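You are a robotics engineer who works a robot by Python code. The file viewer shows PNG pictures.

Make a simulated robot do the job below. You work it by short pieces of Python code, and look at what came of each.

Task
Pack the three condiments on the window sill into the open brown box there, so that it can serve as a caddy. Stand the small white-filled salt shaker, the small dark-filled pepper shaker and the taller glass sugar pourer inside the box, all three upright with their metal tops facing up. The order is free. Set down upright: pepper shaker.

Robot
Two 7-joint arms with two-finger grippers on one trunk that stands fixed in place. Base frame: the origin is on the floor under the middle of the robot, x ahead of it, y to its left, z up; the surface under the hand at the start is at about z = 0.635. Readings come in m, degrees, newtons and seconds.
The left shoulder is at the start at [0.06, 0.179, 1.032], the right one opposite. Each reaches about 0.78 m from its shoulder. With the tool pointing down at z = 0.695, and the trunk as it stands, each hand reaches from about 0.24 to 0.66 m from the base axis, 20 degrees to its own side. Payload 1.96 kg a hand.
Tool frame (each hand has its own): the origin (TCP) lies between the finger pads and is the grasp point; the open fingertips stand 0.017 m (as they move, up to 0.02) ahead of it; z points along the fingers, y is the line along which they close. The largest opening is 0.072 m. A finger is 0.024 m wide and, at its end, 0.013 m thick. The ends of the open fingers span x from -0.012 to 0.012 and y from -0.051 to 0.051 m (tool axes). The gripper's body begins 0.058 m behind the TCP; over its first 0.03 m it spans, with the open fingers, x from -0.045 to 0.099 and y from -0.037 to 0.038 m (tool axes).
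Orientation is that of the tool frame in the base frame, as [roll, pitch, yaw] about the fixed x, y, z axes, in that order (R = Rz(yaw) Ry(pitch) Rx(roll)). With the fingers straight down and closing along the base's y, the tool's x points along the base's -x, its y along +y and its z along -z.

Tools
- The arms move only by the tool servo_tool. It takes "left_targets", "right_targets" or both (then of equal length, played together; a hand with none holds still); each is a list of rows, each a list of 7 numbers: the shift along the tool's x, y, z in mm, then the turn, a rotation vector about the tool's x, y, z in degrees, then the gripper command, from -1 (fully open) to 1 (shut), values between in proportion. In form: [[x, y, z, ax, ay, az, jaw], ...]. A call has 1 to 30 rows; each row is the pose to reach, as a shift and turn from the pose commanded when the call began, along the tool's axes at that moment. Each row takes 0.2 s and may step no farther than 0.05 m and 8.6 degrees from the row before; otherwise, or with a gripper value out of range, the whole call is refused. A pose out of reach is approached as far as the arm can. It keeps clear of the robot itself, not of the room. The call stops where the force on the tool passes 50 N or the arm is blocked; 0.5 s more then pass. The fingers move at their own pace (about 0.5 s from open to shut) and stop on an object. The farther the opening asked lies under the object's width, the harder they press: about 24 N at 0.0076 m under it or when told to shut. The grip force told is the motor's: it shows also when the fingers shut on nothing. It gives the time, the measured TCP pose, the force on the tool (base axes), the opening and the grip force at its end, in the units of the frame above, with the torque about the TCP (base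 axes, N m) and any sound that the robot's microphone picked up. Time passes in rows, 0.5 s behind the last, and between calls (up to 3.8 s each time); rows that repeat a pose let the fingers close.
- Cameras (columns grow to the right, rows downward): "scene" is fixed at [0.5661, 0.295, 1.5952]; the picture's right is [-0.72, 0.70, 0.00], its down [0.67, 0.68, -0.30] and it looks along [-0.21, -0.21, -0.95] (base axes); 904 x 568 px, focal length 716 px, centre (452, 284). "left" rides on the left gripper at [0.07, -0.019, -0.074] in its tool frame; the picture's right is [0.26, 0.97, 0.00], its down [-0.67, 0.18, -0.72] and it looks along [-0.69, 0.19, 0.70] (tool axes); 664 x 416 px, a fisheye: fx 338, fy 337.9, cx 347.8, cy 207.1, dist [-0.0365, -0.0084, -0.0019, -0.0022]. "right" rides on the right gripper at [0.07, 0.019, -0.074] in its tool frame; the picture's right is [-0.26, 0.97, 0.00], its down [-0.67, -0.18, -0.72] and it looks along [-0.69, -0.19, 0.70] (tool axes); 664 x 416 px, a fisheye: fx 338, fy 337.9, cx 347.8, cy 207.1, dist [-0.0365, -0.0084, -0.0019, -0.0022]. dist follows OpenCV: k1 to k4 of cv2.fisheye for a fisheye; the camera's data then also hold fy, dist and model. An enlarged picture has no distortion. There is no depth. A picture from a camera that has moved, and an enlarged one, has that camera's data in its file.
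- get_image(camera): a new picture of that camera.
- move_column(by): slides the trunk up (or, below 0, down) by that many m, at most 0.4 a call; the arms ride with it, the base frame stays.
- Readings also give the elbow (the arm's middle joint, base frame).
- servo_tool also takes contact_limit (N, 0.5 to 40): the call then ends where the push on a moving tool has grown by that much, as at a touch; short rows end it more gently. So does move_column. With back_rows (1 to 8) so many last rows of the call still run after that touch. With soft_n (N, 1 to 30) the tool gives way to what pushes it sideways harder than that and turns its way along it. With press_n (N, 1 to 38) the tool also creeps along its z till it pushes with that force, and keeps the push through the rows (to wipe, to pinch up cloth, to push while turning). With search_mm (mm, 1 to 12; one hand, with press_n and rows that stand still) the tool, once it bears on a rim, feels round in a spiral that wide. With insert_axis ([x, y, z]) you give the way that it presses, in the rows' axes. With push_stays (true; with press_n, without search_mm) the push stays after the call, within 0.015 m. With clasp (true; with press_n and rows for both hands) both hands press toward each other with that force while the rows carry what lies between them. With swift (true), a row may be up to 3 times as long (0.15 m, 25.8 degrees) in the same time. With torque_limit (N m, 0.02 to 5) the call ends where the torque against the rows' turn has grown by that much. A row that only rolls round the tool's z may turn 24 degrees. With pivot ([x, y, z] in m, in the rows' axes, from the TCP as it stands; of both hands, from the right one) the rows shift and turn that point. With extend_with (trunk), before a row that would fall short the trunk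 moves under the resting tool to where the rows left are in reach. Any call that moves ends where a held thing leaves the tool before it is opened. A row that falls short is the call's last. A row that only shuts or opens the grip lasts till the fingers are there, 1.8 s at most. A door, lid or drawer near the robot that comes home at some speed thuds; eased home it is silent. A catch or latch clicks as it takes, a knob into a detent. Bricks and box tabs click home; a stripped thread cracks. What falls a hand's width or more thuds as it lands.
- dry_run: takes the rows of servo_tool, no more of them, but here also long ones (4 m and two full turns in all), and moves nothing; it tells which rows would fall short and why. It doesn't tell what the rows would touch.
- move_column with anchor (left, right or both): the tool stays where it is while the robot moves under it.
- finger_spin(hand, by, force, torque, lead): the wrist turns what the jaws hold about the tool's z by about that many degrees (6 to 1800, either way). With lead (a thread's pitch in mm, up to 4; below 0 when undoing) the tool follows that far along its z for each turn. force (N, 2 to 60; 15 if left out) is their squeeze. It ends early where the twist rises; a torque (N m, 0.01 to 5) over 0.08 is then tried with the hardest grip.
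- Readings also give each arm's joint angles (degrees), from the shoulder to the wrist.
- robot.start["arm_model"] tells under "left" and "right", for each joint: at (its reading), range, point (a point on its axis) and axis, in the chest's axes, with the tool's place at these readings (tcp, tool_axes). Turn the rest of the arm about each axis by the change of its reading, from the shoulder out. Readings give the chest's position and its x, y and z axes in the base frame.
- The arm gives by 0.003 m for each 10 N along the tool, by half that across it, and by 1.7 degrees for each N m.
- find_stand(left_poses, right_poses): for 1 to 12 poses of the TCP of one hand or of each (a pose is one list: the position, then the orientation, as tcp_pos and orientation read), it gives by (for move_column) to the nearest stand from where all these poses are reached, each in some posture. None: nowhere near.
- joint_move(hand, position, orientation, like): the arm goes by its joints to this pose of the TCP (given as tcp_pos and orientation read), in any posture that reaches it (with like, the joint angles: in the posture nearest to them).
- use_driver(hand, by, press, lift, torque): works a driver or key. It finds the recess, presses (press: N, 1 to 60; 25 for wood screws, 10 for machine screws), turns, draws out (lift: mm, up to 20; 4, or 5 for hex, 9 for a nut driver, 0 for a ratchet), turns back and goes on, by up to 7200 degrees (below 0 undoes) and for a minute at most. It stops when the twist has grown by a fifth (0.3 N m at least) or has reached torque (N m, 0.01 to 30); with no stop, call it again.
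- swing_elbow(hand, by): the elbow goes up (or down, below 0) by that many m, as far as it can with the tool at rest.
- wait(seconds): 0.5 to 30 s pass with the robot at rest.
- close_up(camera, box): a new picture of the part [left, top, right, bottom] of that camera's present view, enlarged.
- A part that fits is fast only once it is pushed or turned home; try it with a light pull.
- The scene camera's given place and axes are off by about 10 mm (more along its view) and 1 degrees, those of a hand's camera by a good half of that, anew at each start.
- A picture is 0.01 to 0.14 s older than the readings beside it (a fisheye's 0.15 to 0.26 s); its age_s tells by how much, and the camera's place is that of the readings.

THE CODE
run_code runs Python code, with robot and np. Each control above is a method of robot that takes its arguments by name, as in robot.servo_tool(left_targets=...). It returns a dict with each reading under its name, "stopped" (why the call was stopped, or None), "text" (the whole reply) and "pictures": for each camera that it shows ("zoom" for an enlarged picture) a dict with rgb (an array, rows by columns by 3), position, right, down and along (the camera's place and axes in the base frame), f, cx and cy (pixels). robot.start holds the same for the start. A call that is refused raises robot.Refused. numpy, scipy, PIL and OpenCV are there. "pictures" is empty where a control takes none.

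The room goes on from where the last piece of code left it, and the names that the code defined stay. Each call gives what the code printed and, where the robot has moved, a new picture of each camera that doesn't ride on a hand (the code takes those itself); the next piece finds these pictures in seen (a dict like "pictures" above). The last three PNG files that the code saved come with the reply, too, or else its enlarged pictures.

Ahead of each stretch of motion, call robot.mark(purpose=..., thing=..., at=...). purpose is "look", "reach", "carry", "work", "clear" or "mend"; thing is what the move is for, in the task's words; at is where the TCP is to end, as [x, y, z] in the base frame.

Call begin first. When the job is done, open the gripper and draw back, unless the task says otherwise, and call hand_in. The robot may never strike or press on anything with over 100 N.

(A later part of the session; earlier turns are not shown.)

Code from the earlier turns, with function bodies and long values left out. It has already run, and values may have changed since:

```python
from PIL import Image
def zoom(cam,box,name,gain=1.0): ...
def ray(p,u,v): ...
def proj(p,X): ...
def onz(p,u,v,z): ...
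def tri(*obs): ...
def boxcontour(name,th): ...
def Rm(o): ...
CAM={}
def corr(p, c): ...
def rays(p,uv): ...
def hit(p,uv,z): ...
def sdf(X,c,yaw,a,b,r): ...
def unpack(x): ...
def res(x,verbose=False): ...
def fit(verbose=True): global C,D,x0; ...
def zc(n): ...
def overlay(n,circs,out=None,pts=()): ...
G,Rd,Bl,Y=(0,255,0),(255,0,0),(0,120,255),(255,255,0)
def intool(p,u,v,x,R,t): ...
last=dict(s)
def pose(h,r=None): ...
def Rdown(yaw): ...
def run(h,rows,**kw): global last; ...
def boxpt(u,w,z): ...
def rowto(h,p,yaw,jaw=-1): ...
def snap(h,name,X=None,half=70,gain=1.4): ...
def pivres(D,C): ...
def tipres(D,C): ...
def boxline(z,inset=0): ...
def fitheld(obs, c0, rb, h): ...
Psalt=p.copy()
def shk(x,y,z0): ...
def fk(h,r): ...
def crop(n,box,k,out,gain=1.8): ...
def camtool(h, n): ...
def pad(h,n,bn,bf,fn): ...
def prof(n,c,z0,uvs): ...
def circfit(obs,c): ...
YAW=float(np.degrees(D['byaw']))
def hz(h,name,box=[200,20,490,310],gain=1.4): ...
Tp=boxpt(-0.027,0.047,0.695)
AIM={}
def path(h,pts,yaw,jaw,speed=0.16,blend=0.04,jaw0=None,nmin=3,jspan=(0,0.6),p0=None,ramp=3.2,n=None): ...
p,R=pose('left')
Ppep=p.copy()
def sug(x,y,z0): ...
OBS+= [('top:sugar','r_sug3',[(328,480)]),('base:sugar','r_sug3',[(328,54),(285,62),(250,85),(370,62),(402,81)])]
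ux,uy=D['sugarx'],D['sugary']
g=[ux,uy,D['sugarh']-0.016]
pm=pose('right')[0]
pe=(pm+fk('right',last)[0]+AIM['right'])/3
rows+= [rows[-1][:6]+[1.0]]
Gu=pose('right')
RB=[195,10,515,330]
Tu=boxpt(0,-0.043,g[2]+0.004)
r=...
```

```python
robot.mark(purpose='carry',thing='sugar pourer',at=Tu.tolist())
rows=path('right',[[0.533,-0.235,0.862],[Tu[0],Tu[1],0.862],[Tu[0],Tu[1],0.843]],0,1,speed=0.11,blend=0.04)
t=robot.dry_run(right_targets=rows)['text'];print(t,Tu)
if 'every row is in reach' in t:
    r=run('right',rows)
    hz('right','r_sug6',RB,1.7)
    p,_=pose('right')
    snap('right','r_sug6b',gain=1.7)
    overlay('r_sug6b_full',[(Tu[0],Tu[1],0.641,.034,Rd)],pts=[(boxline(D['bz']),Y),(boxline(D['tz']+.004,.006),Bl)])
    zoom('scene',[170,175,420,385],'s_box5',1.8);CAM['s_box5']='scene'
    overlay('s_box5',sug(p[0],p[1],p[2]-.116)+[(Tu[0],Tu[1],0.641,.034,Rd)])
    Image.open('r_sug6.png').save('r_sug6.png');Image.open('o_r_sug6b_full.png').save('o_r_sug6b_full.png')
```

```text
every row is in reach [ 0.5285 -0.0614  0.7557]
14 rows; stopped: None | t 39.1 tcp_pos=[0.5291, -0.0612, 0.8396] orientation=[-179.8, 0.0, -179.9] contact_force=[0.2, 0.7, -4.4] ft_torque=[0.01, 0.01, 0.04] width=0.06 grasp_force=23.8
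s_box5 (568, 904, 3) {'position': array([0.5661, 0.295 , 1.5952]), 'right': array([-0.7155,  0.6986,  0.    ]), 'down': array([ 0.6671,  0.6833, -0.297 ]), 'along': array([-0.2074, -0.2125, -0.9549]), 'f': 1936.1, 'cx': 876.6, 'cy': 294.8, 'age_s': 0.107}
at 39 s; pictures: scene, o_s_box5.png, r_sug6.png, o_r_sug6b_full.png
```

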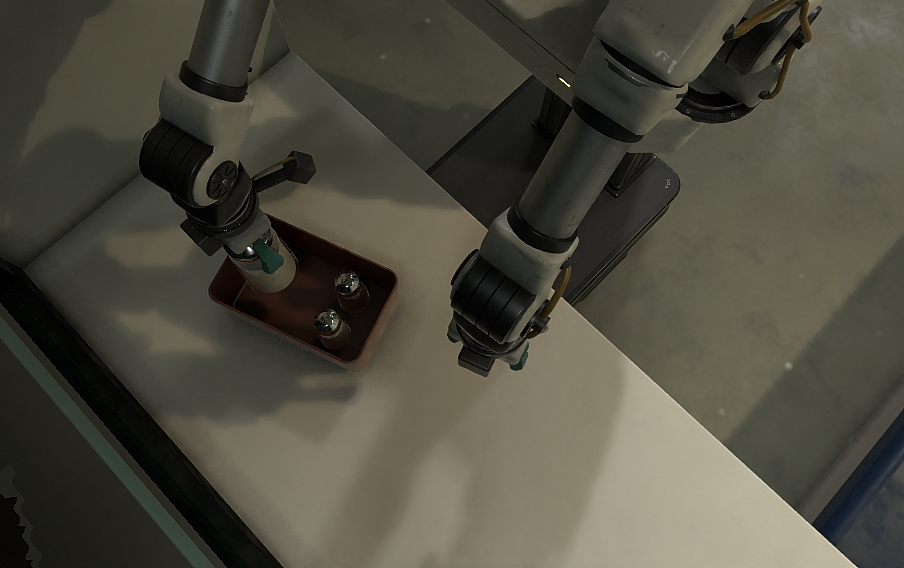

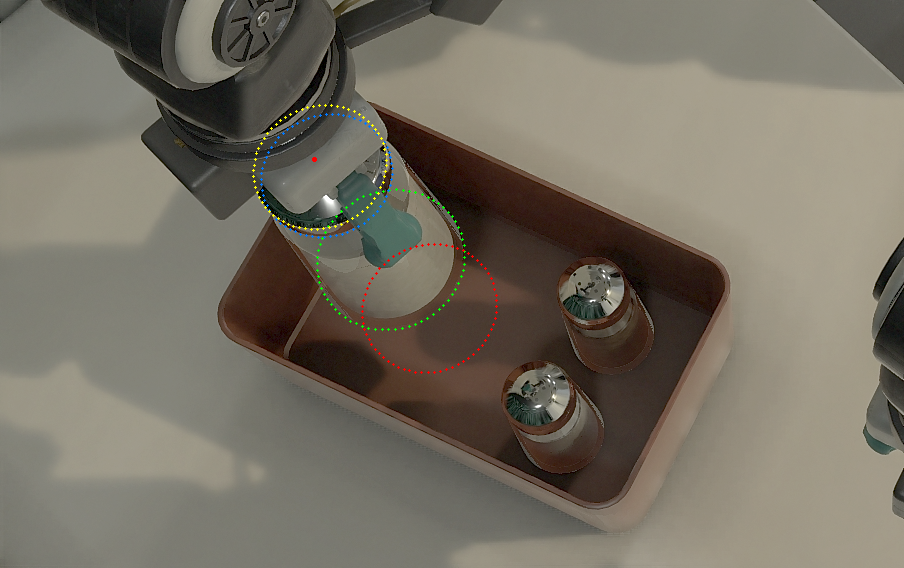

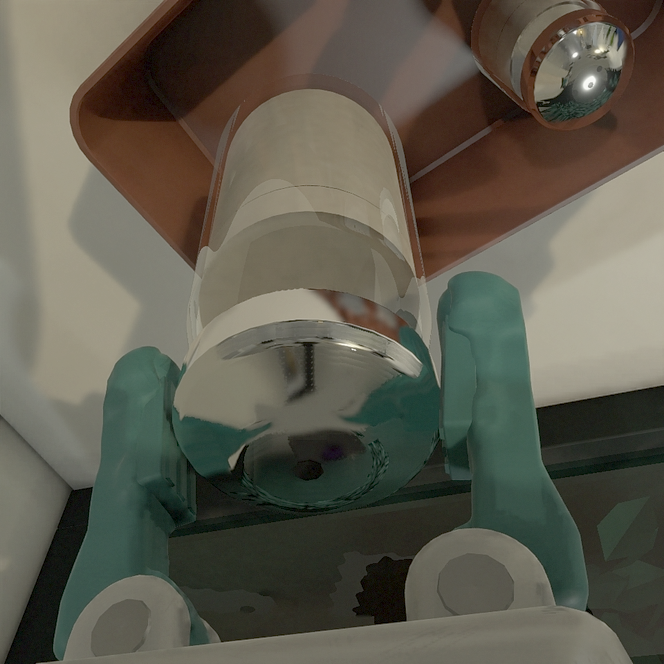

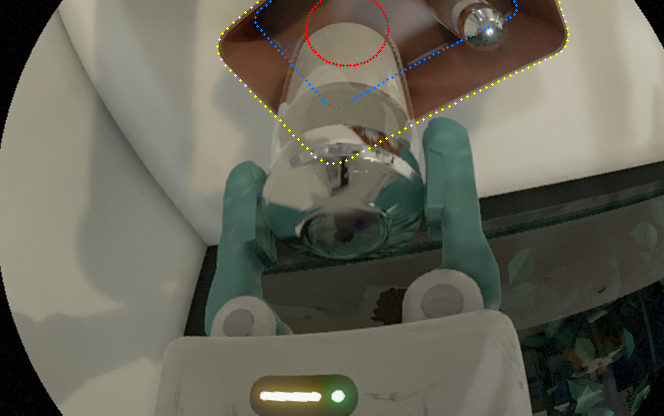

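```python
robot.mark(purpose='carry',thing='sugar pourer',at=Tu.tolist())
pm=pose('right')[0]
r=run('right',path('right',[[Tu[0],Tu[1],0.764]],0,1,speed=0.08,p0=(pm+AIM['right'])/2))
if r['stopped'] is None and r['right_width']>0.05:
    p=pose('right')[0]
    r=run('right',path('right',[[p[0],p[1],0.746]],None,1,speed=0.015),contact_limit=4.0)
hz('right','r_sug7',RB,1.7)
zoom('scene',[170,175,420,385],'s_box6',1.8);CAM['s_box6']='scene'
```

```text
6 rows; stopped: None | t 40.6 tcp_pos=[0.5289, -0.0621, 0.7648] orientation=[-179.8, 0.1, -179.9] contact_force=[1.0, -0.4, -4.5] ft_torque=[0.0, 0.0, -0.03] width=0.06 grasp_force=24.0
8 rows; stopped: stopped in row 6 (right hand): the force on the tool changed by as much as was asked; the commanded pose now lies on the row's line, as far along as the tool got | t 42.3 tcp_pos=[0.5297, -0.0622, 0.7542] orientation=[-179.9, 0.0, -179.9] contact_force=[-1.3, 0.2, -3.1] ft_torque=[0.04, -0.05, 0.01] width=0.06 grasp_force=23.9
s_box6 (568, 904, 3) {'position': array([0.5661, 0.295 , 1.5952]), 'right': array([-0.7155,  0.6986,  0.    ]), 'down': array([ 0.6671,  0.6833, -0.297 ]), 'along': array([-0.2074, -0.2125, -0.9549]), 'f': 1936.1, 'cx': 876.6, 'cy': 294.8, 'age_s': 0.074}
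at 42 s; pictures: scene, r_sug7.png, s_box6.png
```

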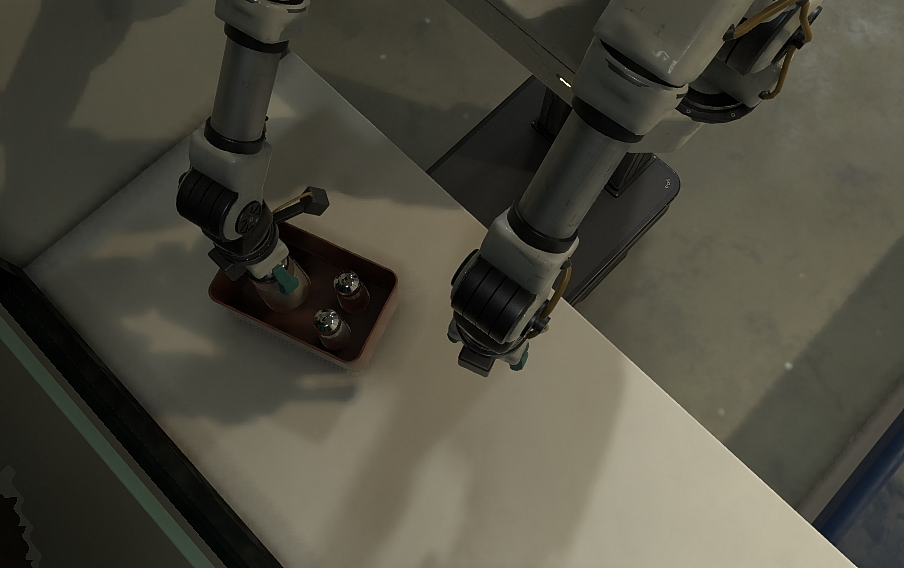

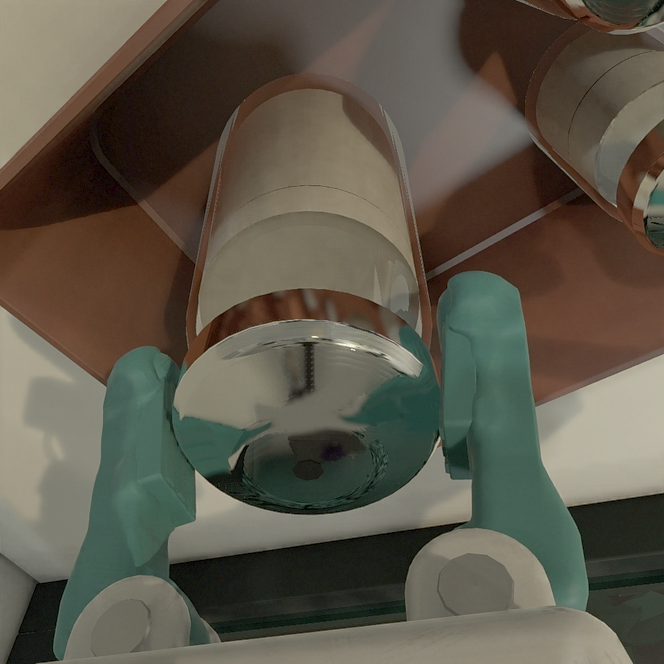

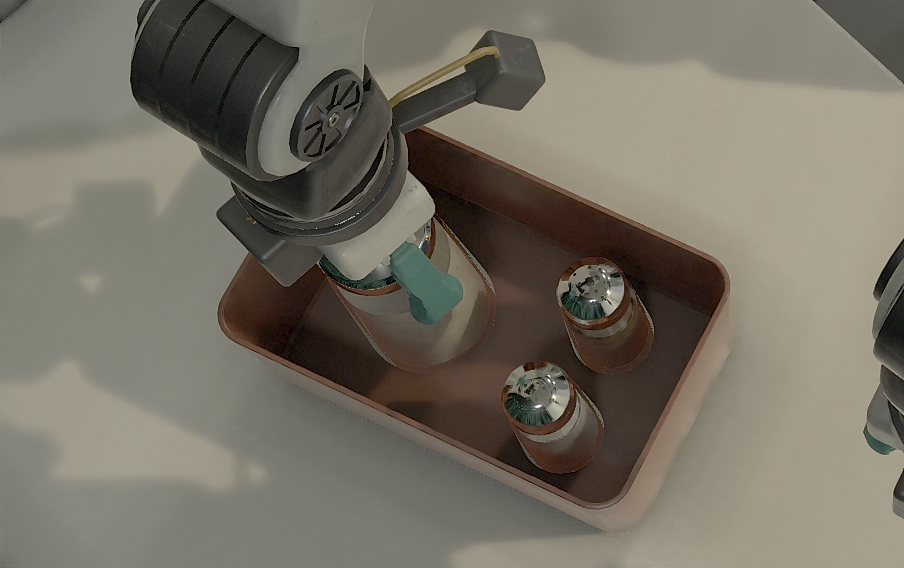

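```python
p,_=pose('right');Psug=p.copy()
robot.mark(purpose='clear',thing='sugar pourer',at=[0.44,-0.13,0.89])
r=run('right',[[0,0,0.8,0,0,0,1],[0,0,0.8,0,0,0,-1]])
if r['right_width']>0.069:
    p,_=pose('right')
    r=run('right',path('right',[[p[0],p[1],0.84],[0.44,-0.13,0.89]],None,-1,speed=0.13,blend=0.035))
zoom('scene',[170,175,420,385],'s_end',1.8);CAM['s_end']='scene'
snap('right','r_end',boxpt(0,0,0.70),150,1.7)
snap('left','l_end',gain=1.7)
Image.open('s_end.png').save('s_end.png')
```

```text
2 rows; stopped: None | t 43.3 tcp_pos=[0.529, -0.0628, 0.7555] orientation=[-179.9, 0.0, -179.9] contact_force=[0.2, 0.3, 0.4] ft_torque=[0.02, 0.01, 0.0] width=0.072 grasp_force=0.1
9 rows; stopped: None | t 45.5 tcp_pos=[0.4386, -0.1271, 0.8904] orientation=[-179.9, 0.0, -179.9] contact_force=[-0.6, 0.2, 0.4] ft_torque=[0.01, 0.07, 0.03] width=0.072 grasp_force=0.0
s_end (568, 904, 3) {'position': array([0.5661, 0.295 , 1.5952]), 'right': array([-0.7155,  0.6986,  0.    ]), 'down': array([ 0.6671,  0.6833, -0.297 ]), 'along': array([-0.2074, -0.2125, -0.9549]), 'f': 1936.1, 'cx': 876.6, 'cy': 294.8, 'age_s': 0.098}
at 46 s; pictures: scene, r_end.png, l_end_full.png, s_end.png
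```

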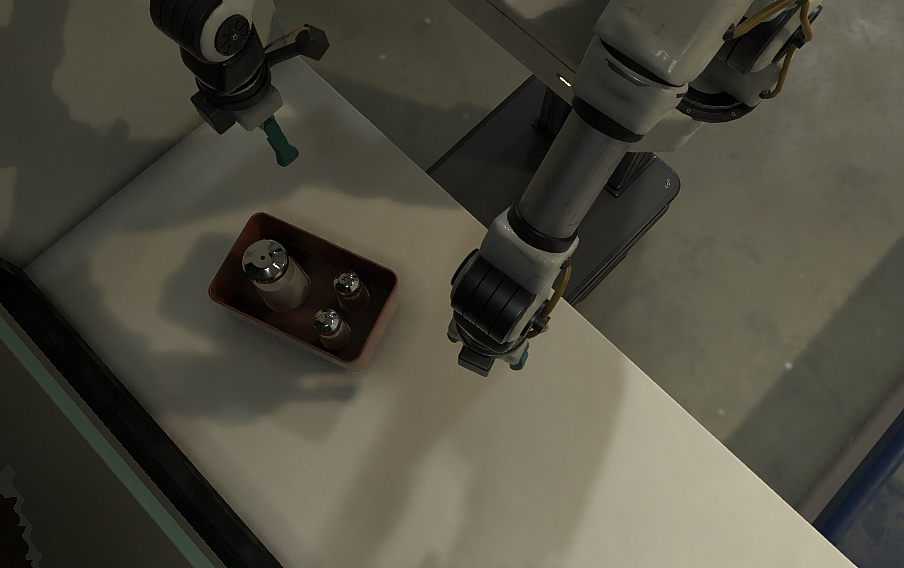

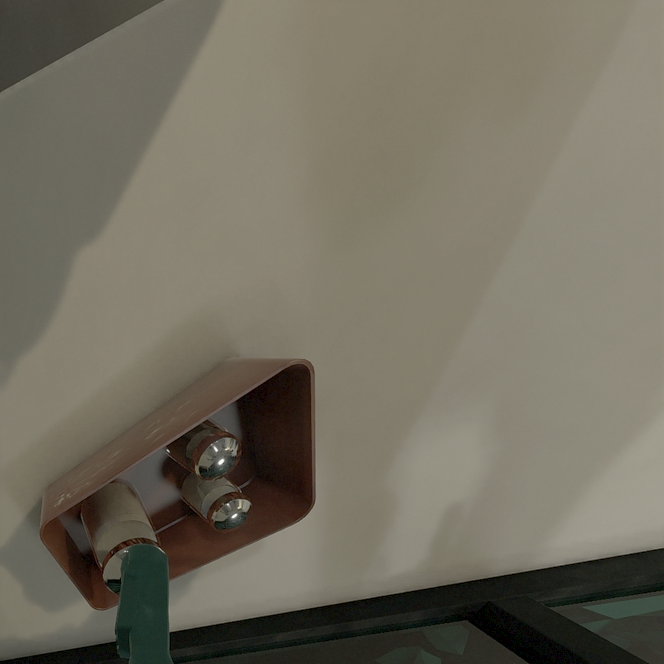

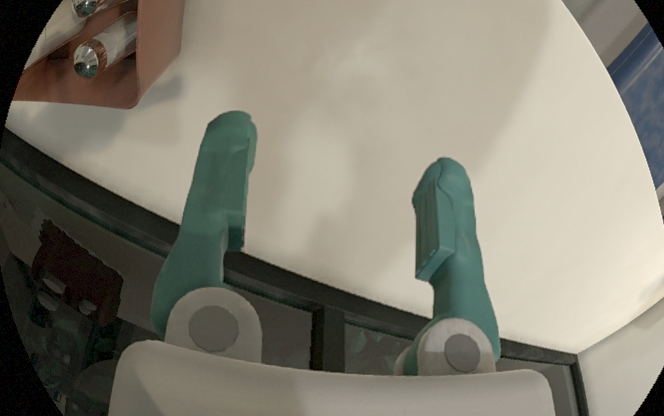

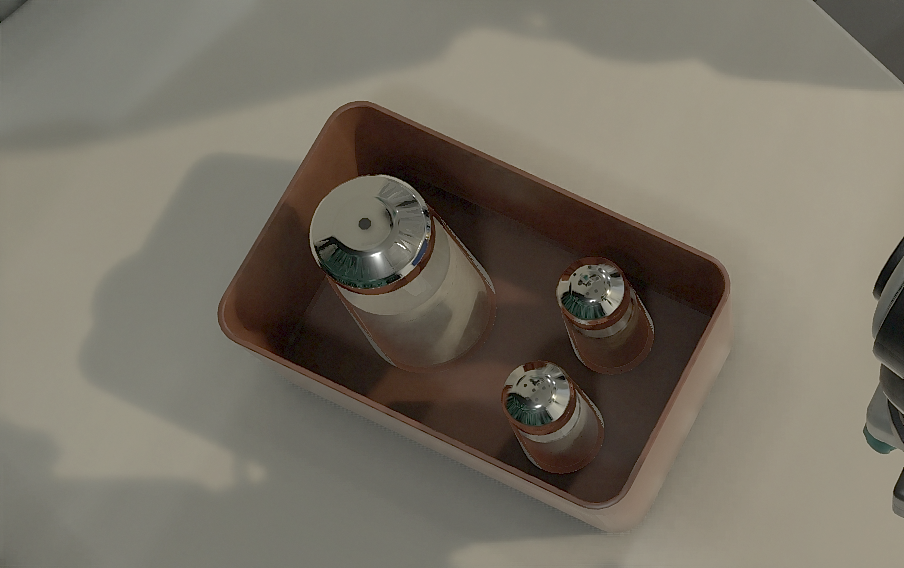

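```python
fz=0.640
overlay('s_end',sug(Psug[0],Psug[1],fz)+shk(Psalt[0],Psalt[1],fz)+shk(Ppep[0],Ppep[1],fz),pts=[(boxline(D['bz']),Y)])
```

```text
at 46 s; pictures: o_s_end.png
```

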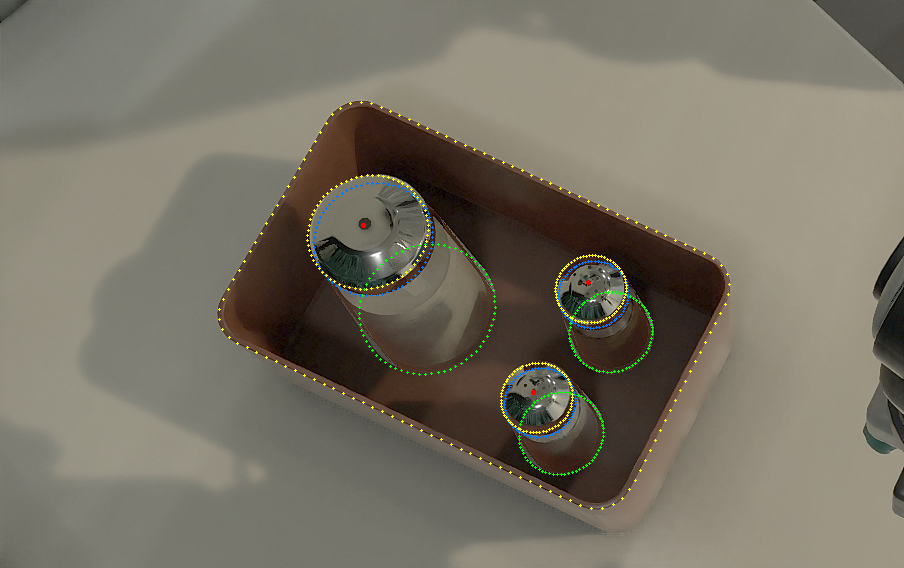

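Request:
hand_in()

```text
Handed in.
```

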